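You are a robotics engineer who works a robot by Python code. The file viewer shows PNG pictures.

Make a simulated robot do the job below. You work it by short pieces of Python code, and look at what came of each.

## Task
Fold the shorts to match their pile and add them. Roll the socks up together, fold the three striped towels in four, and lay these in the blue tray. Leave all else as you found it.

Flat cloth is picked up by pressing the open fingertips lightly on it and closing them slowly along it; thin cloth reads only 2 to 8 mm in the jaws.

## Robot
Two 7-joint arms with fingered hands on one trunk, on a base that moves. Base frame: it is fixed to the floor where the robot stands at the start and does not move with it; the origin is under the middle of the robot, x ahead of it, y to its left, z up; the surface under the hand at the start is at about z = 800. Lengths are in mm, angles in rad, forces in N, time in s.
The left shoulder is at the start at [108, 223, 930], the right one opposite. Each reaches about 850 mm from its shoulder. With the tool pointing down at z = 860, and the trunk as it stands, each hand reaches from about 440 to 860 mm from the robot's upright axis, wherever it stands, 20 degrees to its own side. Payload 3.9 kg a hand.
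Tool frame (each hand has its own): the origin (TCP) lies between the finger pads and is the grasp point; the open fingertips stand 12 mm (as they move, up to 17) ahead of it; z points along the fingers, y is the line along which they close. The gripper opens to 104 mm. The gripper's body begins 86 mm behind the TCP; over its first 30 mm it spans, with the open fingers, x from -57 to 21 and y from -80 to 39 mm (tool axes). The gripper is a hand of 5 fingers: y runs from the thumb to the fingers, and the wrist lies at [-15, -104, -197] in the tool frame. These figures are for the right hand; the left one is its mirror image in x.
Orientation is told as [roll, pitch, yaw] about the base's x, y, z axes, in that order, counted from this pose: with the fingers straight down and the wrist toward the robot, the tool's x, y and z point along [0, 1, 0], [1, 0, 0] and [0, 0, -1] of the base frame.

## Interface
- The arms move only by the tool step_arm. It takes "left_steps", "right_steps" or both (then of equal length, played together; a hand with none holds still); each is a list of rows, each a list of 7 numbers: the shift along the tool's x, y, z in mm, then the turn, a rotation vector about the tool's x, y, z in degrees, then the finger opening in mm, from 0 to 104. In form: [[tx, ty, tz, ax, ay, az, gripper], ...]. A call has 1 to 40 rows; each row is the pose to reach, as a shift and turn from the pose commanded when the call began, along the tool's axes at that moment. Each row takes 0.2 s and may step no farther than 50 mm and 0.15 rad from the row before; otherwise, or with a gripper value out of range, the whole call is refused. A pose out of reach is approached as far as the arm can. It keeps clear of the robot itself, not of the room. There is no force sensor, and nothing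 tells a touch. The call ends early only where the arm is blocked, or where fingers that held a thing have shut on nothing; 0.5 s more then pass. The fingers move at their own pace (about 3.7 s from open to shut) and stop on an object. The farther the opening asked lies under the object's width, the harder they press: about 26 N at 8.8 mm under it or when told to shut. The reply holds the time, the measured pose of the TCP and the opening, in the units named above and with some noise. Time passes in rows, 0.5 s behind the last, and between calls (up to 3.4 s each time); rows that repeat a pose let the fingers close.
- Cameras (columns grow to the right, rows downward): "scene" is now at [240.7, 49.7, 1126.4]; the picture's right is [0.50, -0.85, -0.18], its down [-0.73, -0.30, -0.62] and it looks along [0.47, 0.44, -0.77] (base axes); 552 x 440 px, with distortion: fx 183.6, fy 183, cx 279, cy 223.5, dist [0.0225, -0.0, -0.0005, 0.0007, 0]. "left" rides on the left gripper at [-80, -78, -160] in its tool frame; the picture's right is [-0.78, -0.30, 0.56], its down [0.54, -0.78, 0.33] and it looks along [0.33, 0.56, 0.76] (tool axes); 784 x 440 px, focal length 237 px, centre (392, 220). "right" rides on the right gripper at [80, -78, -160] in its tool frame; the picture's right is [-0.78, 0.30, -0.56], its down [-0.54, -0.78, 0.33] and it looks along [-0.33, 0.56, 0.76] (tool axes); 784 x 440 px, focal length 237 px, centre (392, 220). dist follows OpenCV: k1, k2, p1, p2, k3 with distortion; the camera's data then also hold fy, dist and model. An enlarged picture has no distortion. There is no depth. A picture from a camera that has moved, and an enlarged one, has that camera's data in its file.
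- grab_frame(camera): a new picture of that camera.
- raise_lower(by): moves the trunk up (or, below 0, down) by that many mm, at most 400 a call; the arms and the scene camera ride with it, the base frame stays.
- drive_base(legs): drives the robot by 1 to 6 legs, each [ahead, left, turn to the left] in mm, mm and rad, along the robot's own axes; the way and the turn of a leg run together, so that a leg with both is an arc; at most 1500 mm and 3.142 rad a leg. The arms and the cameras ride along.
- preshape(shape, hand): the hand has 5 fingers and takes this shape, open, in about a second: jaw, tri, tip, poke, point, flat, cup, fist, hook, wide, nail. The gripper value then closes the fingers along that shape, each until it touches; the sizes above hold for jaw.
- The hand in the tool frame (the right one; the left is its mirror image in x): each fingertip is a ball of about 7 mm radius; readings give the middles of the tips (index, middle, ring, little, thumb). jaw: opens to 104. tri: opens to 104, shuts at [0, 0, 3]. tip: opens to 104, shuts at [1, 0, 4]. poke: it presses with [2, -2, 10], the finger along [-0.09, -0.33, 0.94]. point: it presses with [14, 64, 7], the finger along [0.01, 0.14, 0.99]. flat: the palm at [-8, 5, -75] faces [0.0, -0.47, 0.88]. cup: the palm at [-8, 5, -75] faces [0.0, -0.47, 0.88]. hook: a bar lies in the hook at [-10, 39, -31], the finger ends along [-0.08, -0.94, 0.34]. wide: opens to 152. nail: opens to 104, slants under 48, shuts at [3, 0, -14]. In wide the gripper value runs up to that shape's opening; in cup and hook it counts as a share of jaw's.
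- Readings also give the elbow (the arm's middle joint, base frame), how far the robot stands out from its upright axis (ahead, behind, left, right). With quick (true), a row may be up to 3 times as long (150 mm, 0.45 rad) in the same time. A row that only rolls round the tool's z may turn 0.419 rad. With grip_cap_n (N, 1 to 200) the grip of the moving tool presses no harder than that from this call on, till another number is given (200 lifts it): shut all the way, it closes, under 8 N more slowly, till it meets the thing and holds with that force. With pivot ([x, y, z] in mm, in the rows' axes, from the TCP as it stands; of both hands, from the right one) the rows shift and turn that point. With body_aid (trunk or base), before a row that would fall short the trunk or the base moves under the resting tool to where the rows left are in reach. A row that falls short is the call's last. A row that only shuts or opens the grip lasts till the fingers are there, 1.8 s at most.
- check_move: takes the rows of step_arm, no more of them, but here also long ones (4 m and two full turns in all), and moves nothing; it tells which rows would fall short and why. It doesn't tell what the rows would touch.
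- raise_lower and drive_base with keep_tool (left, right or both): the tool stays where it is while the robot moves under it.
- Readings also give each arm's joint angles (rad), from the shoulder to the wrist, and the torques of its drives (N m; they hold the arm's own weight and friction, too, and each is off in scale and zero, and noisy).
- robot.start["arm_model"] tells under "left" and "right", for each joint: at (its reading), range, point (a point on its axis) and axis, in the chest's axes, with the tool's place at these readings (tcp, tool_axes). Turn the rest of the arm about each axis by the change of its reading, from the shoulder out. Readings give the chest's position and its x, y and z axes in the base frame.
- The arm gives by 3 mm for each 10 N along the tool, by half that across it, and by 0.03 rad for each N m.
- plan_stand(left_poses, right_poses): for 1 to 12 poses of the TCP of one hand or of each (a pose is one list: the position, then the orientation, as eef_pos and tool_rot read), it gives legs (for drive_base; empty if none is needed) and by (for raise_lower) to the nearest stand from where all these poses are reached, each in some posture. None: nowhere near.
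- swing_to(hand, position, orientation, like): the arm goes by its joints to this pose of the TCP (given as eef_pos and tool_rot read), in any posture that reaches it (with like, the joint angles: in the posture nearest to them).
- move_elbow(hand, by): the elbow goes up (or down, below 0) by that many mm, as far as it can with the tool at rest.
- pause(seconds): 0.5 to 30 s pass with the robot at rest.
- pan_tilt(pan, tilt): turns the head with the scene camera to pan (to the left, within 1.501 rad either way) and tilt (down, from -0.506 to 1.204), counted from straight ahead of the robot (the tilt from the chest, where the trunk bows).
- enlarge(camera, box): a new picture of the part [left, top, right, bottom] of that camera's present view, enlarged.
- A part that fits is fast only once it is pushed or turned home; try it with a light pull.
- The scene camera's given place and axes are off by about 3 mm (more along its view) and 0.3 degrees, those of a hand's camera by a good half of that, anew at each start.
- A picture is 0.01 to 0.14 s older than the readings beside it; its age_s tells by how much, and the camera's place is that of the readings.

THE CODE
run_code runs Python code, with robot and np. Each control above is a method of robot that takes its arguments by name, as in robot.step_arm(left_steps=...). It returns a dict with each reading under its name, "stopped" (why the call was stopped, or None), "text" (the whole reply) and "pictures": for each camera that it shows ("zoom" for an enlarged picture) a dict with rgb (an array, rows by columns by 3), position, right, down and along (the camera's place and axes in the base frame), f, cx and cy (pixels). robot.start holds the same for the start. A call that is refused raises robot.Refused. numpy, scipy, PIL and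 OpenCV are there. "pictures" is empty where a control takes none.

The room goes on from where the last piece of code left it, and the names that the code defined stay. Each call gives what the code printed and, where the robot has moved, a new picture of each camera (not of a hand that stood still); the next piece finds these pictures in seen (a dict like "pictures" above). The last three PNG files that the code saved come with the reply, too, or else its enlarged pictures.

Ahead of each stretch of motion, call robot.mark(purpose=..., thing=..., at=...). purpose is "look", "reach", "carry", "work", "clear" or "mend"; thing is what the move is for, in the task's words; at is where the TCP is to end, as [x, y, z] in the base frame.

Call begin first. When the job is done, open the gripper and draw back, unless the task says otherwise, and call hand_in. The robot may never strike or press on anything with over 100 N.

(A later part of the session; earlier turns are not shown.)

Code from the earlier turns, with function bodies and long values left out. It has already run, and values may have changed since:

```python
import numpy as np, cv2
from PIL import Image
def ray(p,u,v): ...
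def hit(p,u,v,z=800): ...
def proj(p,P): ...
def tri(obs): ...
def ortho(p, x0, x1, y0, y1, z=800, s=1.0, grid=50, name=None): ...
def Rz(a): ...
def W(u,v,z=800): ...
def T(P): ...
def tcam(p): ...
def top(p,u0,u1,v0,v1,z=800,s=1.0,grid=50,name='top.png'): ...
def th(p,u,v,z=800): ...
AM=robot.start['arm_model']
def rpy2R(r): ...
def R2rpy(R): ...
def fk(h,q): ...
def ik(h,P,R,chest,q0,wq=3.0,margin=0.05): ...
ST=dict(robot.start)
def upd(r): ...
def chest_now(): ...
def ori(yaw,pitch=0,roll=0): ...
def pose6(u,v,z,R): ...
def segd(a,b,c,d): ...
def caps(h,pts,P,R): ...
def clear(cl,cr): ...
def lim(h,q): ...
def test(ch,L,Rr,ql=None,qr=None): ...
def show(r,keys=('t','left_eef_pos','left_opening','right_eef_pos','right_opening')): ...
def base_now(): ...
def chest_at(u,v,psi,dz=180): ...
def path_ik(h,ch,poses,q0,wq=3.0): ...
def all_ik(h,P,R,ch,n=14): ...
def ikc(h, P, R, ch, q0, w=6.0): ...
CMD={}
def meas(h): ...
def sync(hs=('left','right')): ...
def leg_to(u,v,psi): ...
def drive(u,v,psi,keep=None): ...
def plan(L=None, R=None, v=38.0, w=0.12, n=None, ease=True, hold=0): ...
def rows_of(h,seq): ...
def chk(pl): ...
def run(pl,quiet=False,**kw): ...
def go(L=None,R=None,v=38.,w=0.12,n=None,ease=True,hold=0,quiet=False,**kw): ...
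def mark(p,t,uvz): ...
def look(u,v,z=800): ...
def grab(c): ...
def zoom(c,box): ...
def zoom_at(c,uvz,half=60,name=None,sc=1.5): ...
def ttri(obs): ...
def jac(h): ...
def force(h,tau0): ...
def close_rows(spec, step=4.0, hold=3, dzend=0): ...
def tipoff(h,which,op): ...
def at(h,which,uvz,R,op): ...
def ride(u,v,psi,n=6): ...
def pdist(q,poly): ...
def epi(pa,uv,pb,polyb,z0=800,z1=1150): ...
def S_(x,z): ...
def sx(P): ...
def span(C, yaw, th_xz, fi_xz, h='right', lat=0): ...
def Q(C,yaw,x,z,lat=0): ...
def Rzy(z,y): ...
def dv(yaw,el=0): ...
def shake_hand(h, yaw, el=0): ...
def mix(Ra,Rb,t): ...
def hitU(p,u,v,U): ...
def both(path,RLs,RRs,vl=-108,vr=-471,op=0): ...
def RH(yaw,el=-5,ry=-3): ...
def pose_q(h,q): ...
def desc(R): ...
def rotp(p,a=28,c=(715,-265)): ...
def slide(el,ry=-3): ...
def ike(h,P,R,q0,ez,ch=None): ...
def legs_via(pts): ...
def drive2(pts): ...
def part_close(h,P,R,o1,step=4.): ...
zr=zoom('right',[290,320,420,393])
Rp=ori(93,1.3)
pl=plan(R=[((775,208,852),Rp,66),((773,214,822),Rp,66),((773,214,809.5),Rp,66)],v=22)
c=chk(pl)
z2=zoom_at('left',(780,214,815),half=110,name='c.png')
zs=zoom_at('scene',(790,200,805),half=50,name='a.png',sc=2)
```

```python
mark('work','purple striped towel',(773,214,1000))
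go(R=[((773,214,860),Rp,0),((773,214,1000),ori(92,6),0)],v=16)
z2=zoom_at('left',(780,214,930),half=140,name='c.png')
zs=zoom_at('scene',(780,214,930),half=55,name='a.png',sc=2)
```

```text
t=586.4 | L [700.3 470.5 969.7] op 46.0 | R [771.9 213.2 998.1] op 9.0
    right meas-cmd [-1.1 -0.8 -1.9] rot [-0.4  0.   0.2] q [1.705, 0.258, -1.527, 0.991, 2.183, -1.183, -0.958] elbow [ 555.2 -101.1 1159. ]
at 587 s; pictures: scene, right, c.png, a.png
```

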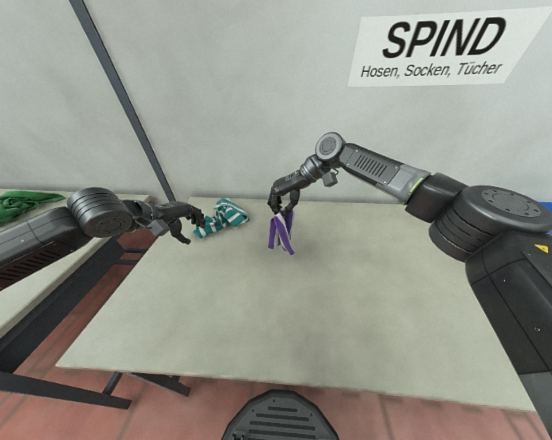

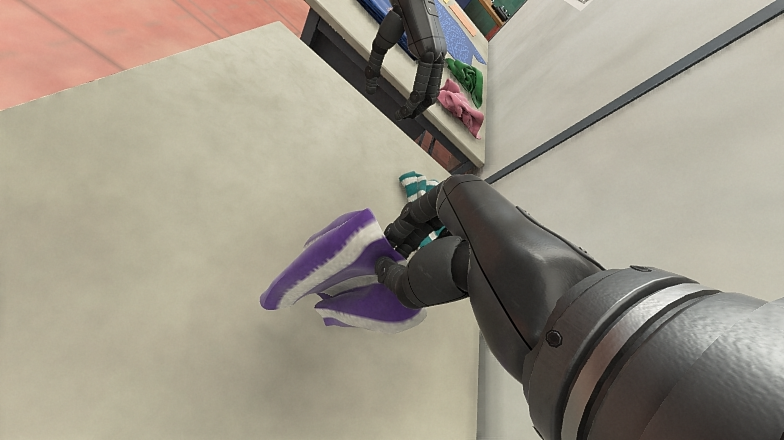

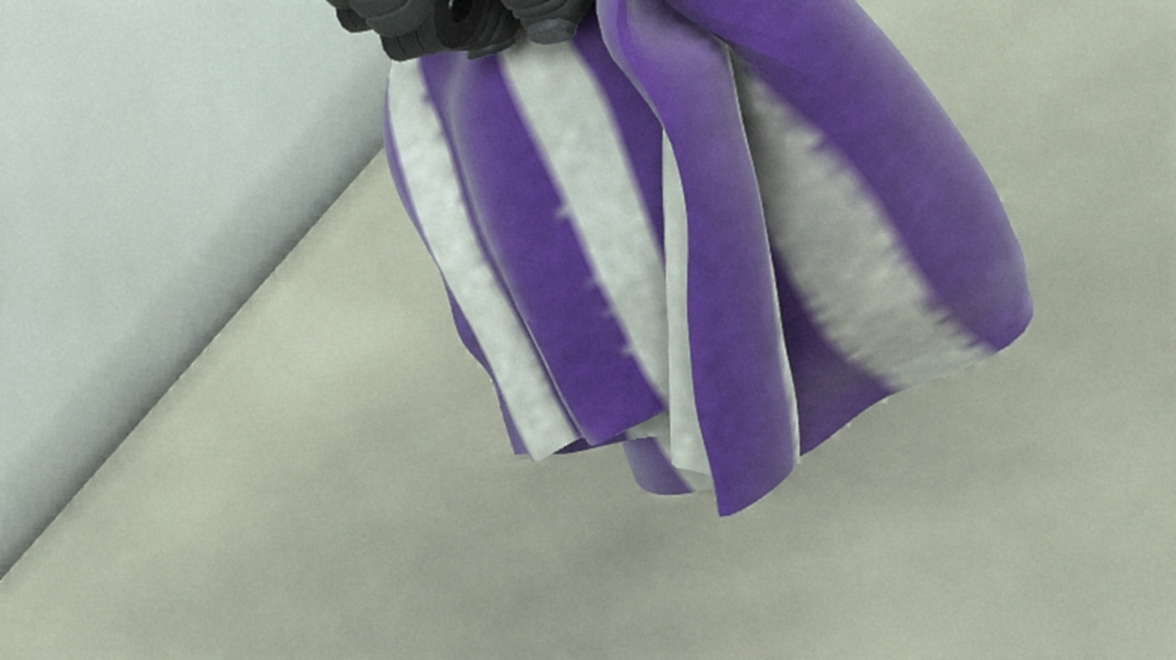

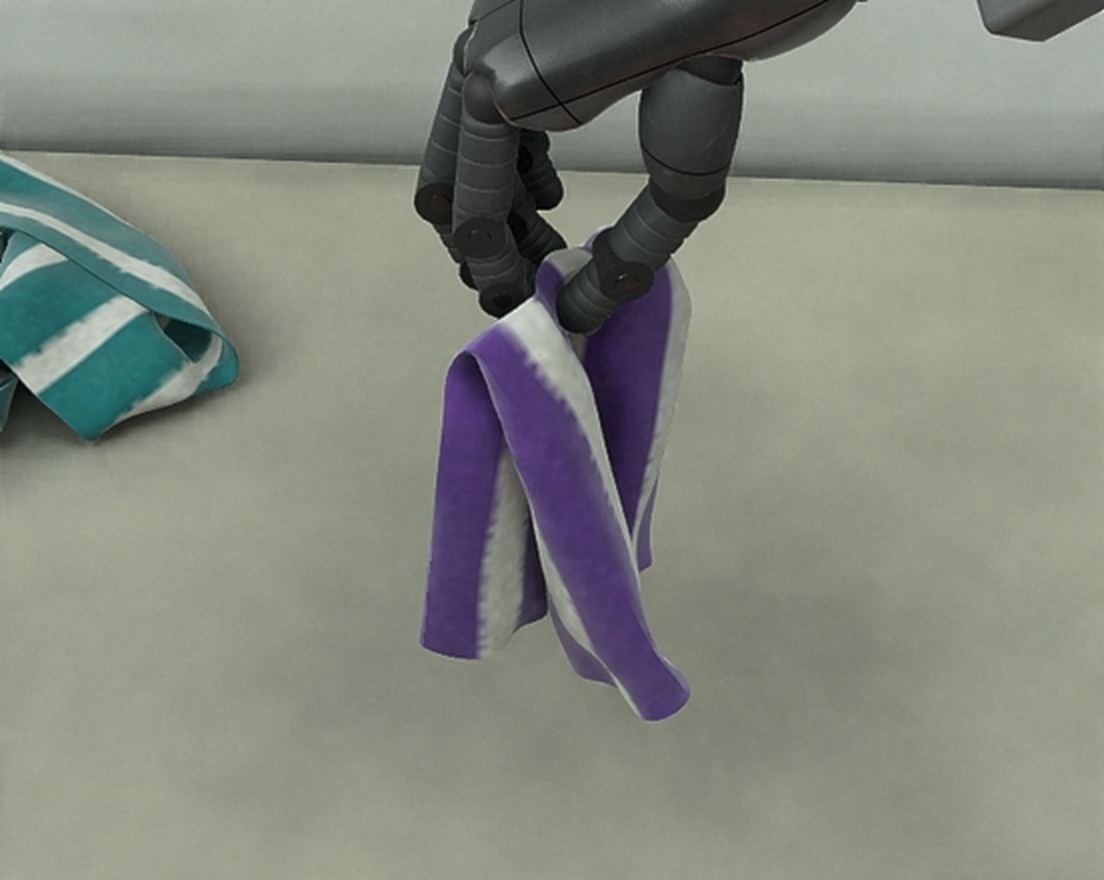

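```python
zr=zoom('right',[240,190,500,336]); Image.fromarray(zr['rgb']).resize((1176,660),Image.LANCZOS).save('a.png')
print(base_now())
```

```text
(np.float64(205.69491782031432), np.float64(182.2248358015288), np.float64(0.4603282509037803))
at 587 s; pictures: a.png
```

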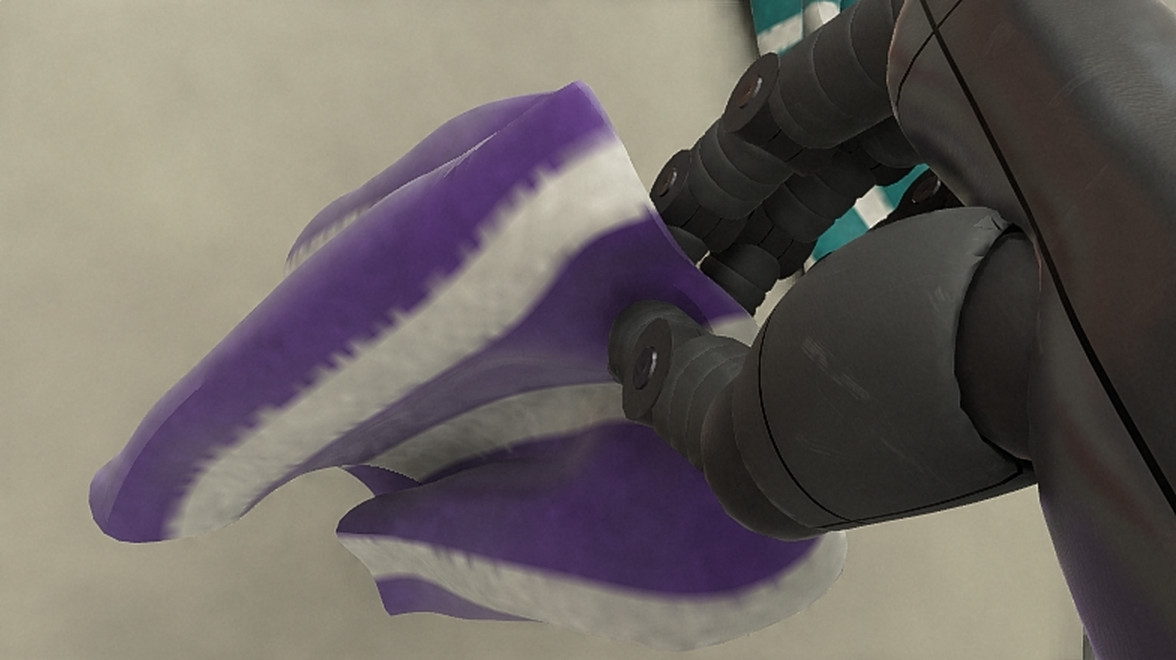

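```python
q0=np.array(ST['right_joint angles'])
rg=np.array(AM['right']['range']); print(rg.T)
way=[((850,-590,975),ori(90,8)),((850,-680,930),ori(90,14)),((850,-740,870),ori(90,24)),((850,-772,826),ori(90,32)),((850,-810,850),ori(90,32))]
for psi in (0,12,25):
  for v0 in (-600,-680,-760,-840):
    ch=chest_at(215 if psi<20 else 203,v0,psi,180); es=[];ms=[]
    q=q0
    for p,R in way:
        q,e,_=ikc('right',W(*p),R,ch,q); es.append(round(e,1)); ms.append(round(float(np.min(np.minimum(q-rg[:,0],rg[:,1]-q))),2))
    print(psi,v0,es,ms,np.round(q,2))
```

```text
[[-1.2 -0.4 -2.6  0.  -2.9 -2.  -3. ]
 [ 3.   2.6  2.6  2.5  2.9  2.   3. ]]
0 -600 [2.0, 0.5, 9.7, 30.8, 32.8] [0.25, 0.39, 0.13, 0.11, 0.11] [ 1.3  0.3 -0.3  0.1  1.6 -1.7 -1.9]
0 -680 [14.8, 1.1, 4.7, 20.9, 19.2] [0.13, 0.31, 0.17, 0.11, 0.11] [ 1.3  0.2 -0.3  0.1  1.6 -1.6 -1.8]
0 -760 [36.4, 9.9, 7.4, 18.8, 13.3] [0.06, 0.14, 0.15, 0.12, 0.12] [ 1.3  0.1 -0.4  0.2  1.6 -1.5 -1.8]
0 -840 [66.4, 29.0, 18.1, 24.7, 15.4] [0.03, 0.1, 0.12, 0.11, 0.12] [ 1.3 -0.1 -0.4  0.2  1.6 -1.4 -1.7]
12 -600 [0.0, 0.1, 0.1, 1.1, 2.3] [0.64, 0.61, 0.51, 0.29, 0.22] [ 1.2  0.6 -0.4  0.2  1.8 -1.7 -1.8]
12 -680 [0.1, 0.0, 0.1, 0.2, 0.2] [0.62, 0.68, 0.62, 0.52, 0.46] [ 1.   0.5 -0.5  0.6  1.9 -1.5 -1.6]
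12 -760 [1.4, 0.1, 0.0, 0.1, 0.1] [0.28, 0.67, 0.72, 0.6, 0.59] [ 1.   0.4 -0.5  0.7  1.8 -1.4 -1.5]
12 -840 [28.4, 0.3, 0.1, 0.2, 0.1] [0.11, 0.44, 0.59, 0.52, 0.67] [ 1.   0.3 -0.5  0.7  1.8 -1.3 -1.4]
25 -600 [0.0, 0.0, 0.1, 0.1, 0.2] [0.68, 0.65, 0.55, 0.42, 0.35] [ 0.8  0.9 -0.2  0.7  2.  -1.6 -1.7]
25 -680 [0.0, 0.0, 0.0, 0.1, 0.1] [0.72, 0.72, 0.66, 0.56, 0.51] [ 0.7  0.8 -0.2  0.9  1.9 -1.5 -1.5]
25 -760 [0.0, 0.0, 0.0, 0.0, 0.0] [0.75, 0.78, 0.75, 0.67, 0.62] [ 0.8  0.7 -0.2  1.   1.9 -1.4 -1.4]
25 -840 [0.6, 0.0, 0.0, 0.0, 0.0] [0.37, 0.82, 0.82, 0.76, 0.72] [ 0.8  0.6 -0.3  1.   1.8 -1.3 -1.3]
at 587 s; pictures: none, as the robot has not moved
```

```python
ride(207,-735,16)
mark('carry','purple striped towel',(743,-549,1000))
drive(207,-735,16)
look(880,-760)
ps=grab('scene'); top(ps,700,1150,-1100,-500,z=815,s=1.8,name='a.png')
zs=zoom_at('scene',(850,-650,880),half=100,name='b.png',sc=2)
```

```text
[186.   -0.7] [array([664.2, 313.9, 969.7]), array([749.8,  60.9, 998.1])]
[ 176.3 -184.4] [array([636.8, 155.7, 969.7]), array([735.9, -92.3, 998.1])]
[ 176.6 -368.4] [array([617.9,  -3.8, 969.7]), array([ 730.3, -246.1,  998.1])]
[ 186.8 -552.1] [array([ 607.7, -164.2,  969.7]), array([ 733.1, -400. ,  998.1])]
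[ 207. -735.] [array([ 606.3, -324.8,  969.7]), array([ 744.3, -553.5,  998.1])]
t=592.1 | L [ 607.7 -330.8  969.3] op 46.0 | R [ 745.  -559.9  997.8] op 9.0
base [ 202.3 -741.    15.8]
at 594 s; pictures: scene, right, left, a.png, b.png
```

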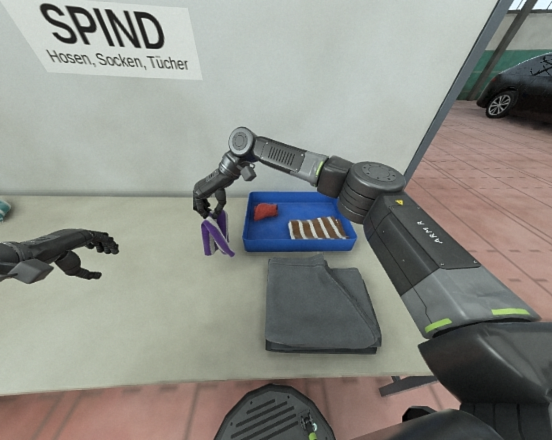

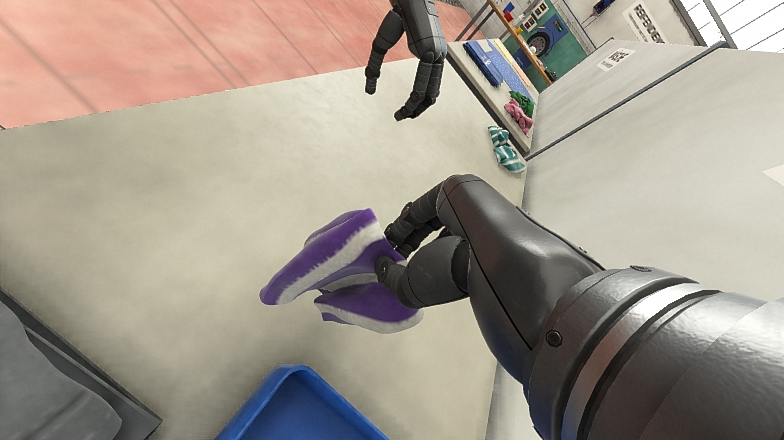

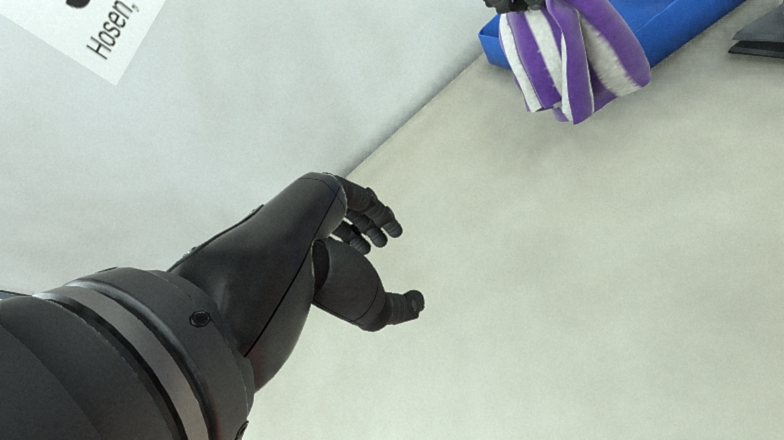

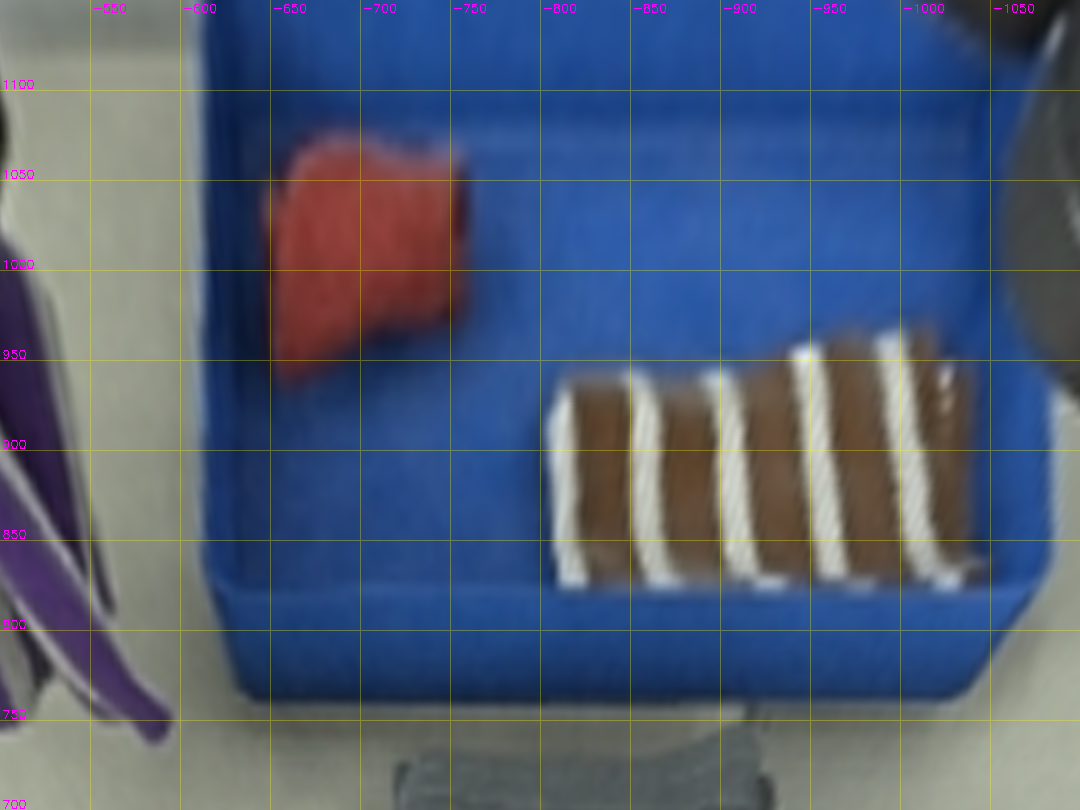

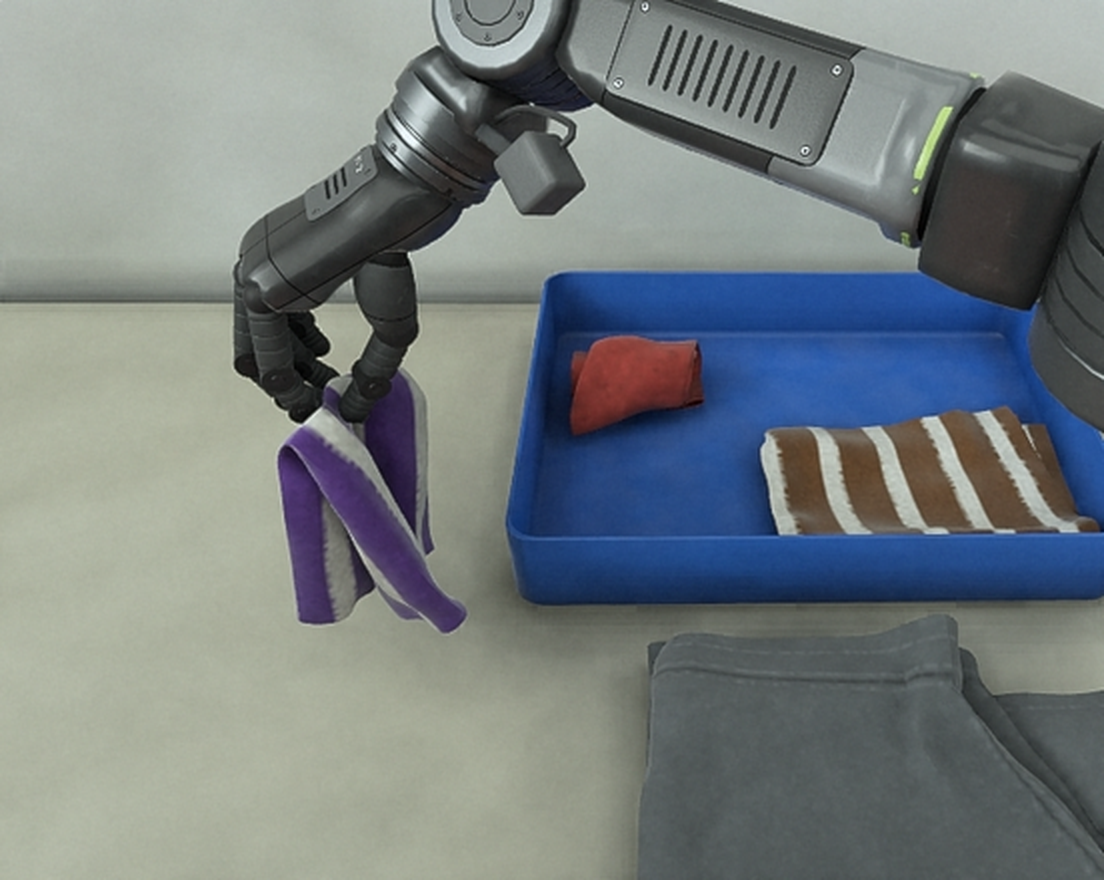

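```python
pL=seen['left']; pR=seen['right']
print(ttri([(zs,458/2,628/2),(pL,650,78),(pR,263,298)]))
print(ttri([(zs,303/2,621/2),(pL,577,123)]))
print(ttri([(zs,430/2,552/2),(pR,328,323)]))
print(ttri([(zs,287/2,447/2),(pR,370,209)]))
print(T(meas('right')[0]))
zl=zoom('left',[470,0,720,140]); Image.fromarray(zl['rgb']).resize((1176,660),Image.LANCZOS).save('a.png')
```

```text
(array([ 695.8, -610.8,  876.8]), array([2.2, 2.5, 3.1]))
(array([ 679.4, -530.4,  902.6]), array([0.4, 0.4]))
(array([ 772.9, -577. ,  855.5]), array([0.2, 0.2]))
(array([ 703.8, -542.3, 1009.4]), array([0.6, 0.6]))
[ 745.5 -561.1  997.9]
at 594 s; pictures: a.png
```

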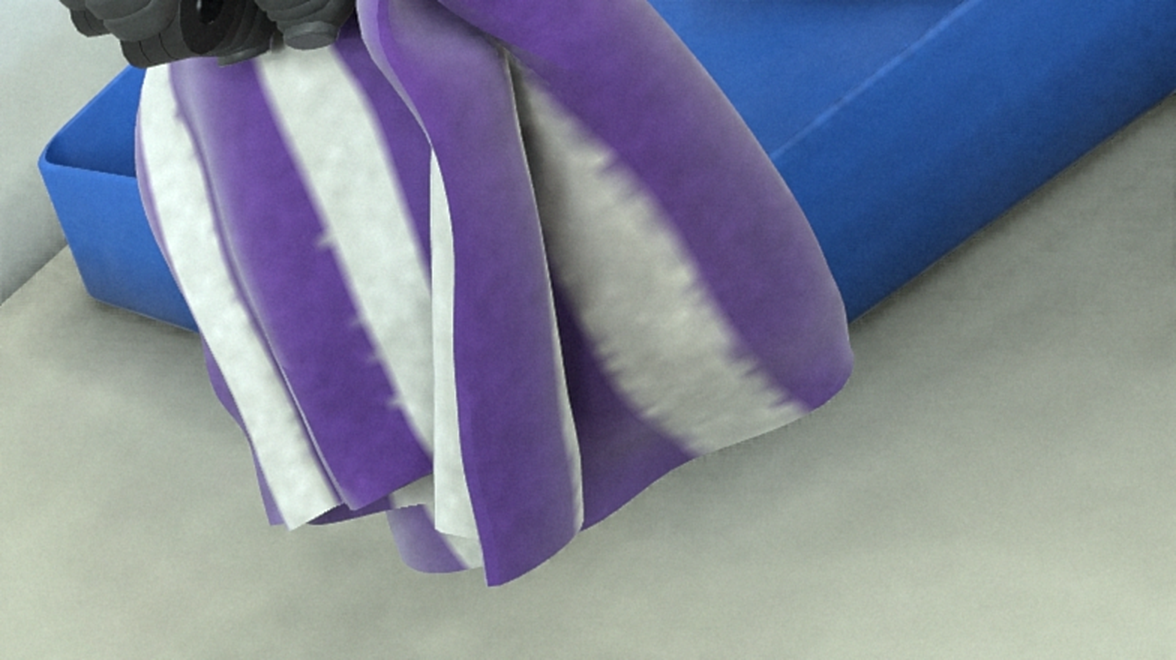

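```python
mark('carry','purple striped towel',(853,-765,826))
pl=plan(R=[((835,-560,985),ori(94,7),0),((853,-585,958),ori(90,8),0),((853,-630,940),ori(90,12),0),((853,-675,912),ori(90,17),0),((853,-712,878),ori(90,22),0)],v=16)
c=chk(pl); 
if 'short' not in c['text']: run(pl)
zs=zoom_at('scene',(850,-680,850),half=55,name='b.png',sc=2)
zr=zoom_at('right',(850,-670,860),half=170,name='a.png')
```

```text
CHECK: every row is in reach
right fingertips at the last pose, as now bent (base frame): [[1054.0, -317.0, 879.0], [1069.0, -312.0, 880.0], [1086.0, -310.0, 879.0], [1100.0, -307.0, 893.0], [1063.0, -330.0, 877.0]]
t=598.6 | L [ 608.  -332.2  969.7] op 46.0 | R [ 853.6 -713.5  877.7] op 9.0
    right meas-cmd [ 0.6 -1.5 -0.3] rot [ 0.1 -0.1 -0.1] q [1.34, 0.576, -1.325, 0.876, 2.33, -1.038, -1.356] elbow [  601.4 -1028.5  1057. ]
at 599 s; pictures: scene, right, b.png, a.png
```

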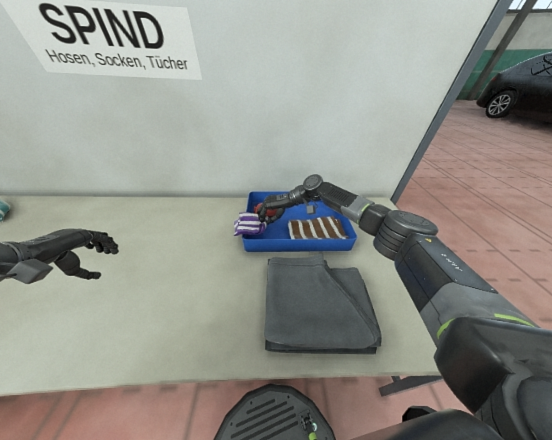

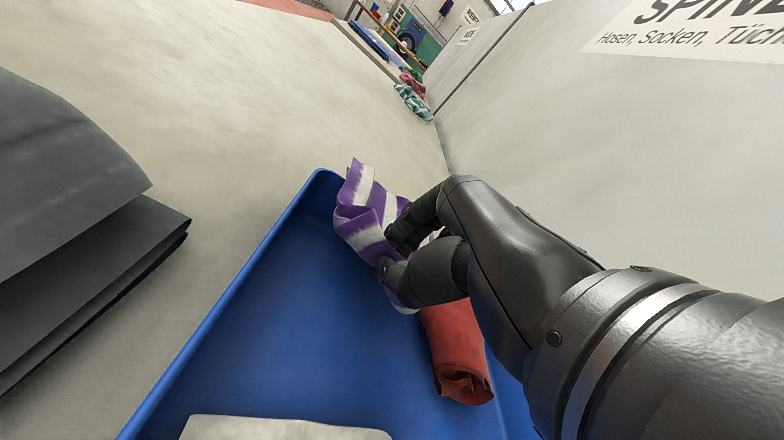

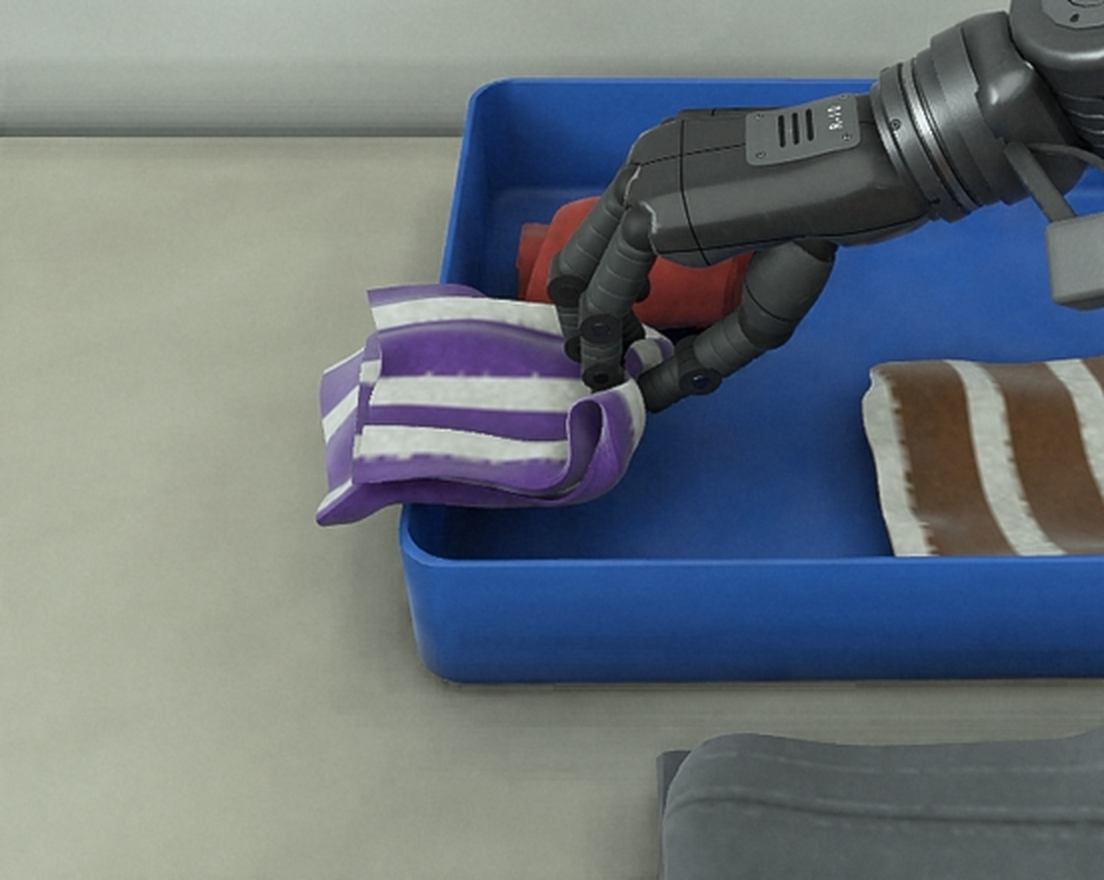

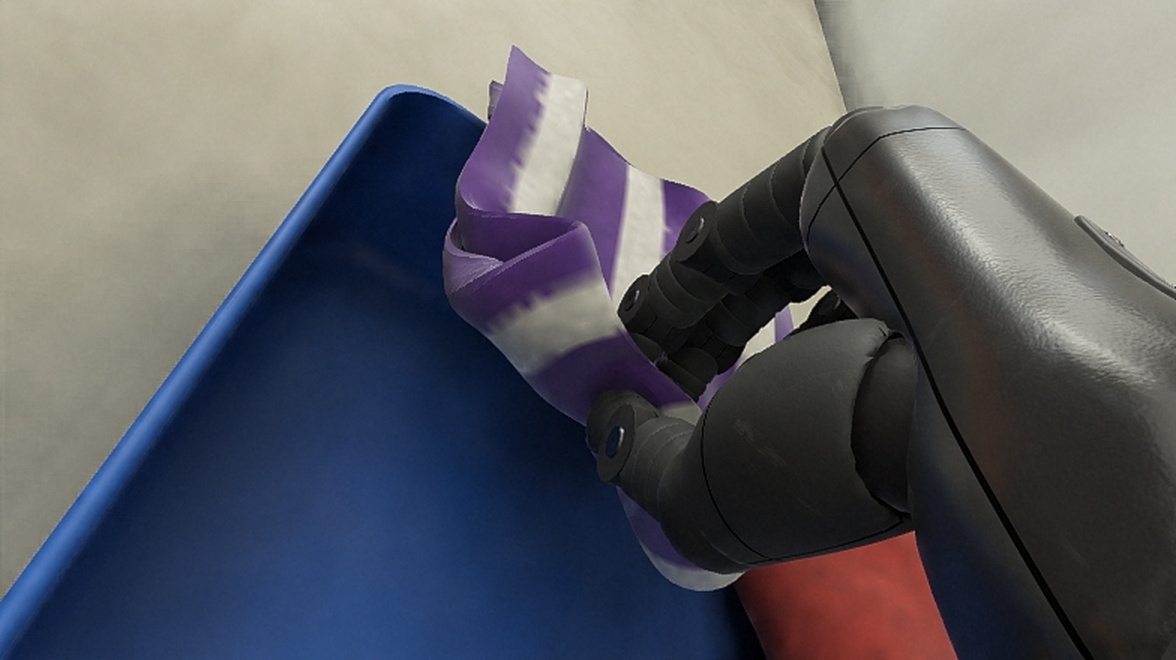

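```python
pl=plan(R=[((852,-745,847),ori(90,29),0),((851,-760,832),ori(90,33),0),((851,-764,824),ori(90,35),0)],v=12,w=0.06)
c=chk(pl); 
if 'short' not in c['text']: run(pl)
zs=zoom_at('scene',(850,-720,840),half=50,name='b.png',sc=2)
zr=zoom_at('right',(850,-720,820),half=170,name='a.png')
```

```text
CHECK: every row is in reach
right fingertips at the last pose, as now bent (base frame): [[1072.0, -366.0, 827.0], [1087.0, -361.0, 828.0], [1105.0, -359.0, 827.0], [1120.0, -358.0, 839.0], [1081.0, -378.0, 822.0]]
t=601.5 | L [ 608.1 -332.3  969.4] op 46.0 | R [ 851.4 -764.9  823.3] op 9.0
    right meas-cmd [ 0.4 -0.9 -0.7] rot [ 0.2 -0.1 -0.2] q [1.098, 0.564, -1.021, 0.661, 2.424, -1.222, -1.696] elbow [  578.5 -1034.    999. ]
at 601 s; pictures: scene, right, b.png, a.png
```

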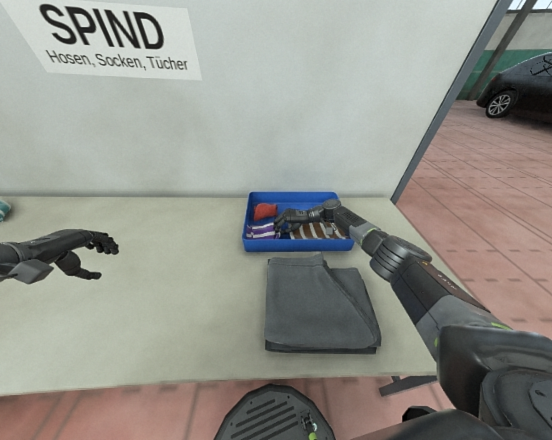

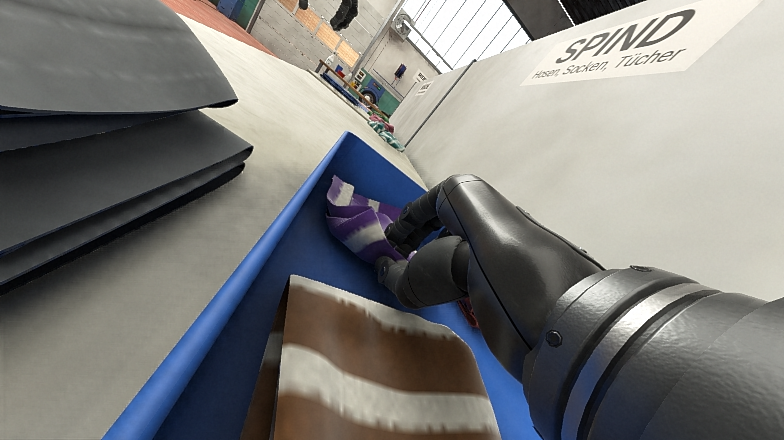

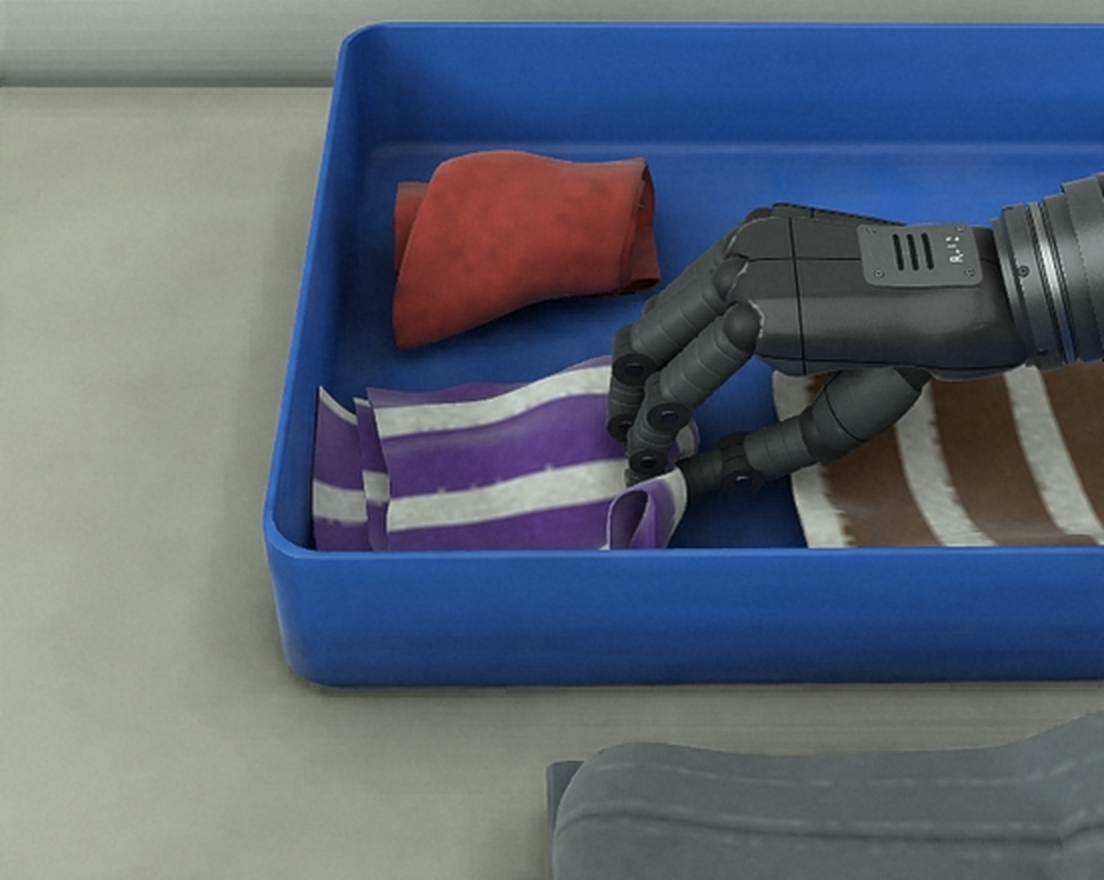

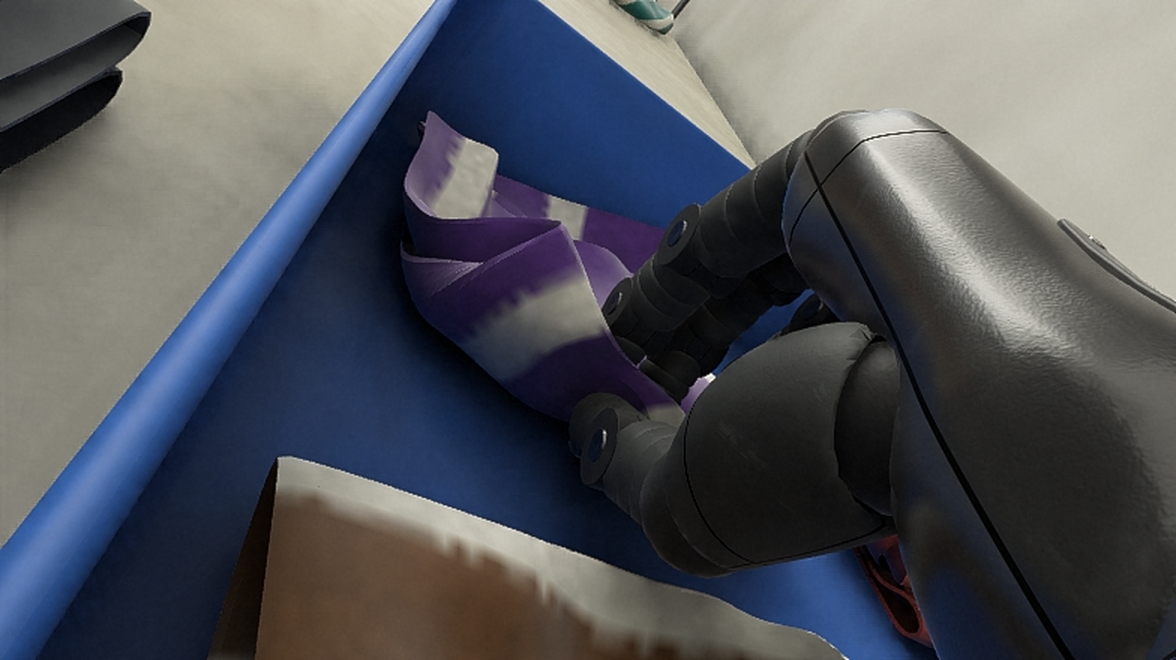

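```python
Rq=ori(90,35)
mark('clear','purple striped towel',(851,-790,840))
th0=np.array([851,-773,823])+T(Rq@tipoff('right','thumb',4))
print(th0)
ws=[((851,-773,823),Rq,0)]+[at('right','thumb',th0+np.array([0,-d,0]),Rq,o) for o,d in((14,0),(26,3),(40,10))]
pl=plan(R=ws,v=5,hold=2); print(len(pl['right']))
run(pl)
zs=zoom_at('scene',(850,-720,840),half=50,name='b.png',sc=2)
zr=zoom_at('right',(850,-720,820),half=170,name='a.png')
```

```text
[ 851.  -779.2  815.3]
9
t=603.5 | L [ 608.1 -332.4  969.8] op 46.0 | R [ 851.4 -769.2  832.5] op 37.0
    right meas-cmd [ 0.4 -0.9 -0.8] rot [ 0.2 -0.1 -0.2] q [1.1, 0.588, -1.012, 0.698, 2.416, -1.216, -1.67] elbow [  577.6 -1041.2  1002. ]
at 604 s; pictures: scene, right, b.png, a.png
```

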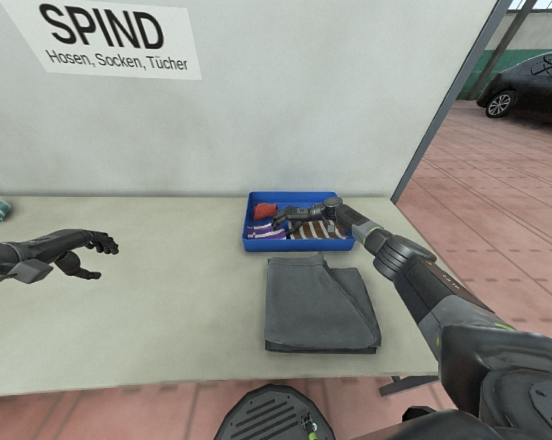

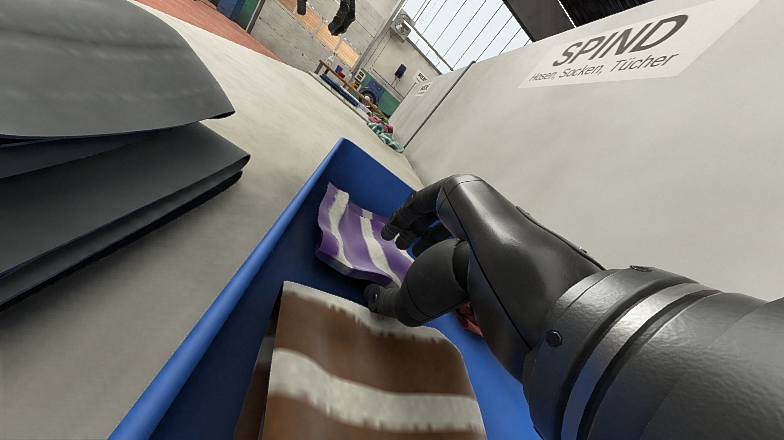

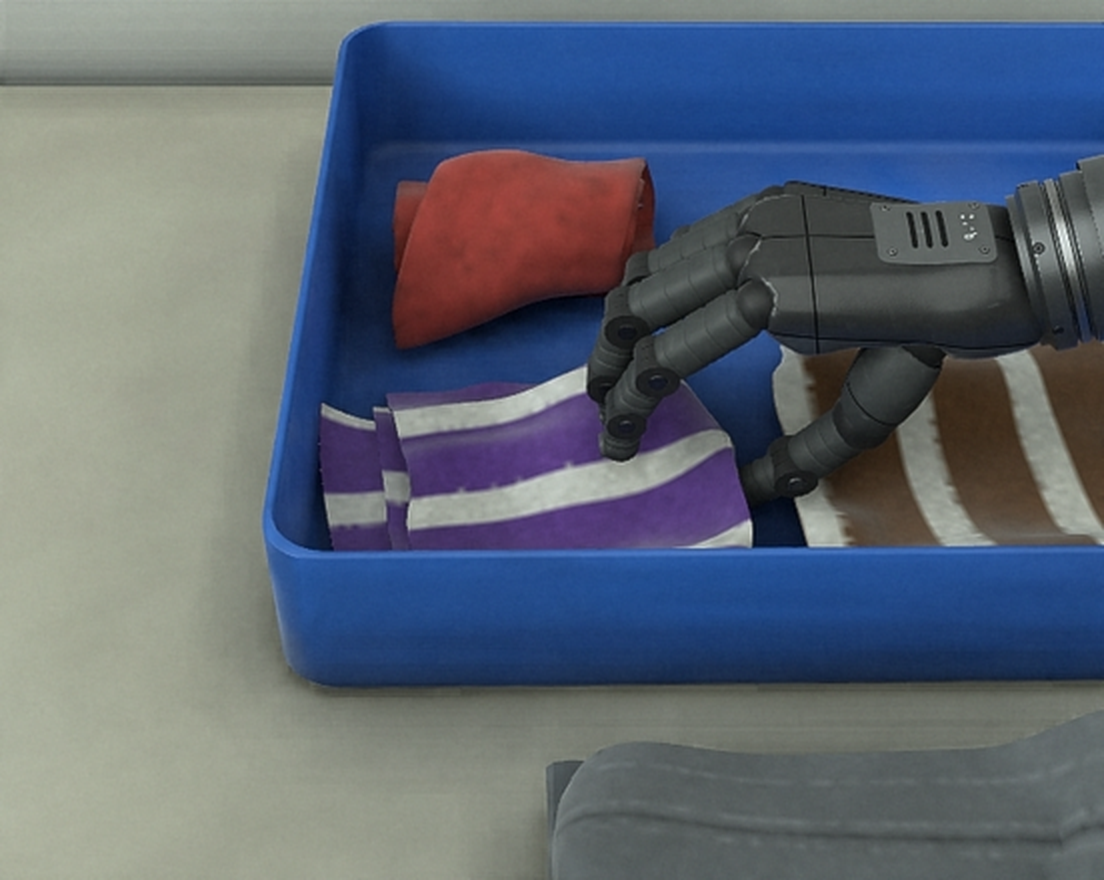

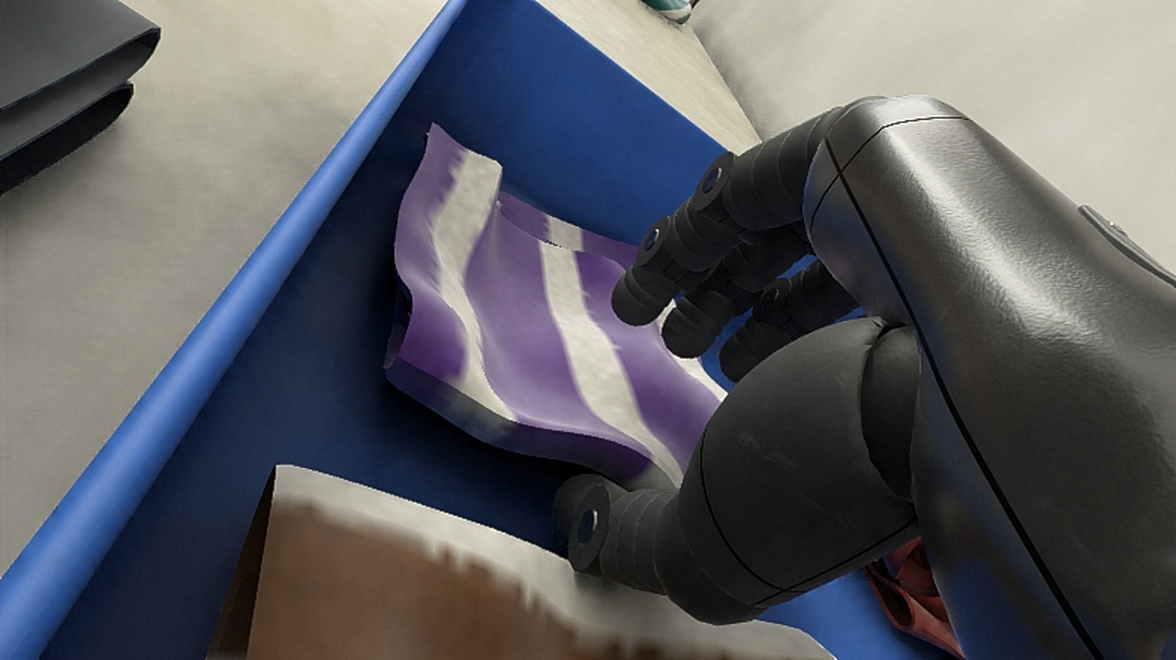

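```python
mark('clear','purple striped towel',(800,-740,1000))
p0=T(CMD['right'][0])
pl=plan(R=[(tuple(p0+np.array([0,-11,9])),Rq,42),(tuple(p0+np.array([0,-22,32])),ori(90,32),46),((835,-775,930),ori(85,22),50),((800,-740,1000),ori(70,12),55)],v=20)
run(pl)
zs=zoom_at('scene',(870,-790,820),half=60,name='b.png',sc=2)
zr=zoom_at('right',(850,-720,820),half=150,name='a.png')
```

```text
t=607.3 | L [ 608.  -332.5  969.8] op 46.0 | R [ 800.2 -740.6 1000. ] op 53.5
    right meas-cmd [ 0.2 -0.6 -0. ] rot [ 0.1 -0.1 -0. ] q [1.593, 0.873, -1.389, 1.562, 1.789, -0.888, -0.333] elbow [  575.8 -1115.3  1129. ]
at 607 s; pictures: scene, right, b.png, a.png
```

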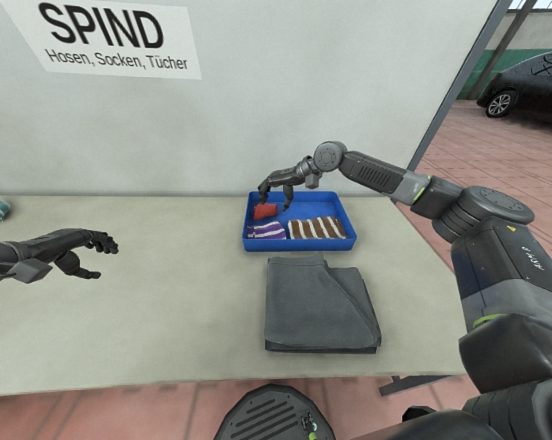

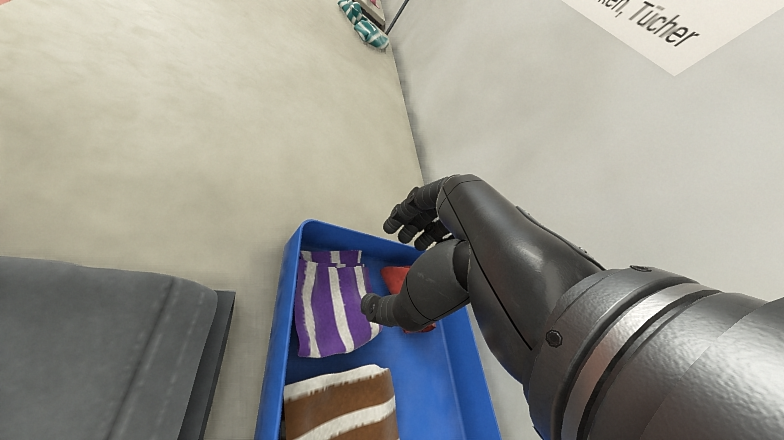

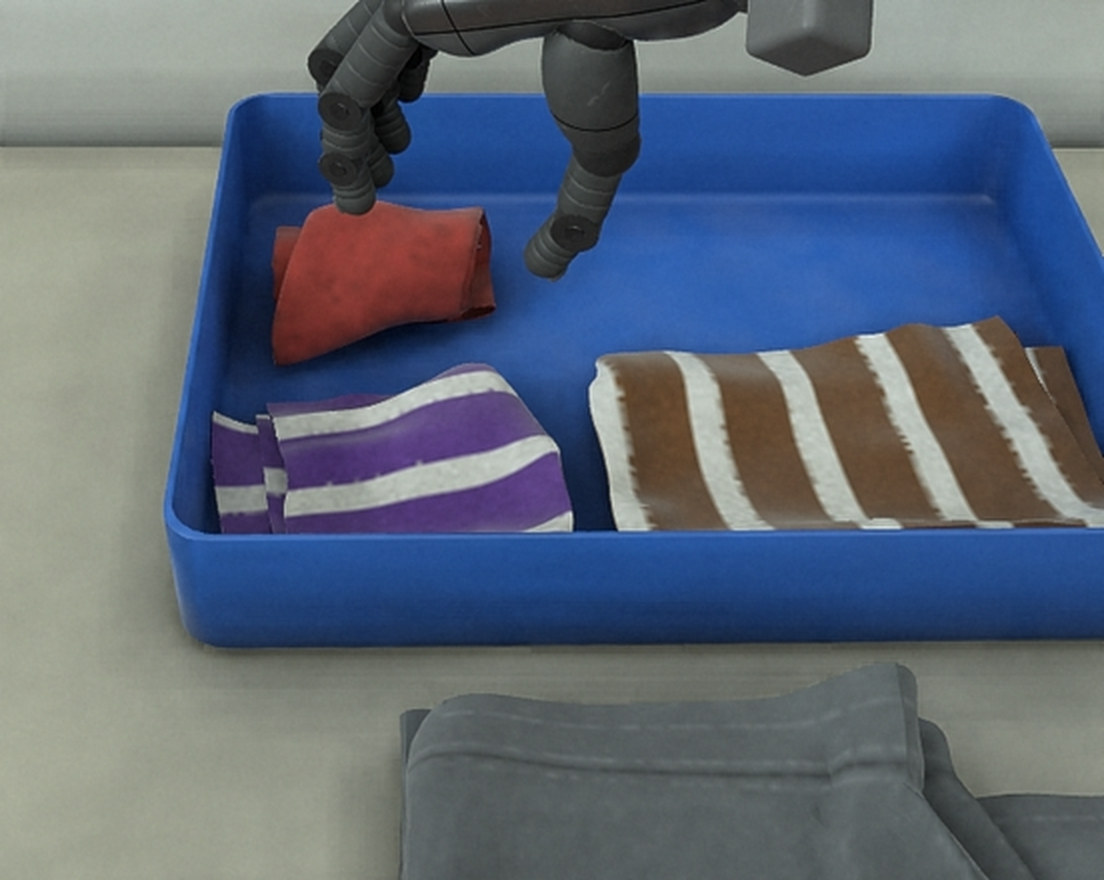

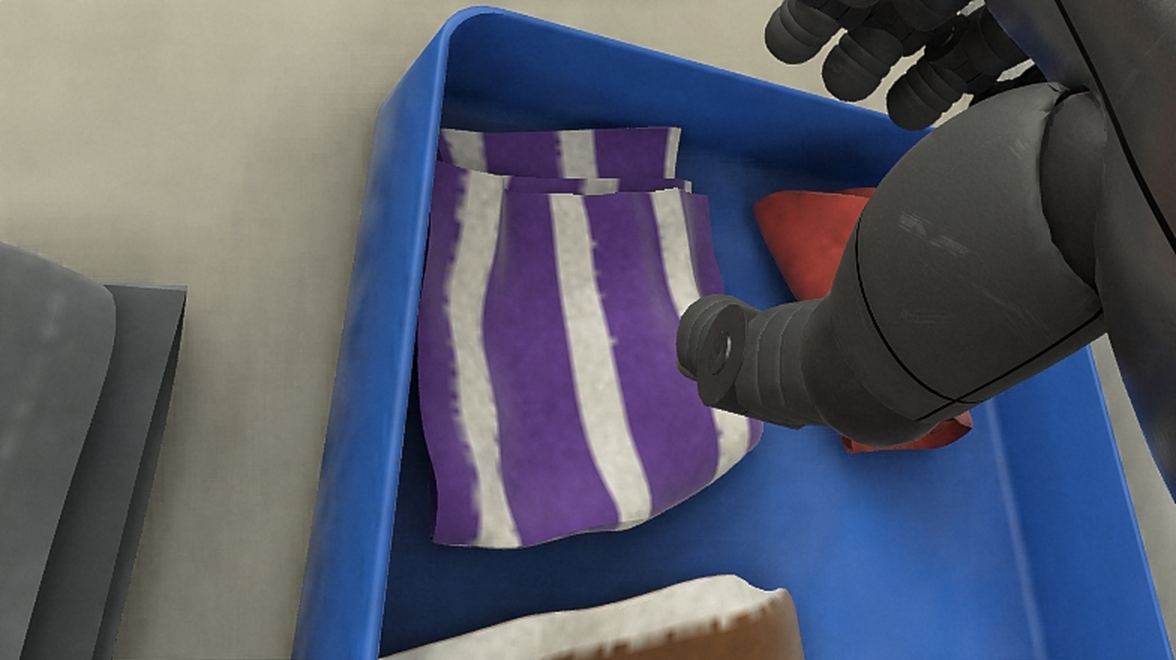

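```python
top(zr,740,1000,-840,-580,z=818,s=3.5,name='a.png')
for nm,a,b in [('bottom far end',(213,411),(680,128)),('top far end',(268,402),(708,196)),('2nd far end',(256,415),(692,181)),('crest mid',(550,440),(640,515))]:
    print(nm,ttri([(zs,a[0]/2,a[1]/2),(zr,b[0]/1.5,b[1]/1.5)]))
z3=zoom('right',[285,235,375,285]); Image.fromarray(z3['rgb']).resize((1176,660),Image.LANCZOS).save('b.png')
z4=zoom_at('scene',(880,-660,820),half=22,name='c.png',sc=2)
```

```text
bottom far end (array([ 886.2, -632. ,  829.1]), array([0.2, 0.2]))
top far end (array([ 909.3, -654. ,  813.7]), array([0., 0.]))
2nd far end (array([ 900.6, -648.8,  813.9]), array([0.5, 0.5]))
crest mid (array([ 860.5, -783.1,  835.3]), array([1.2, 1.2]))
at 607 s; pictures: a.png, b.png, c.png
```

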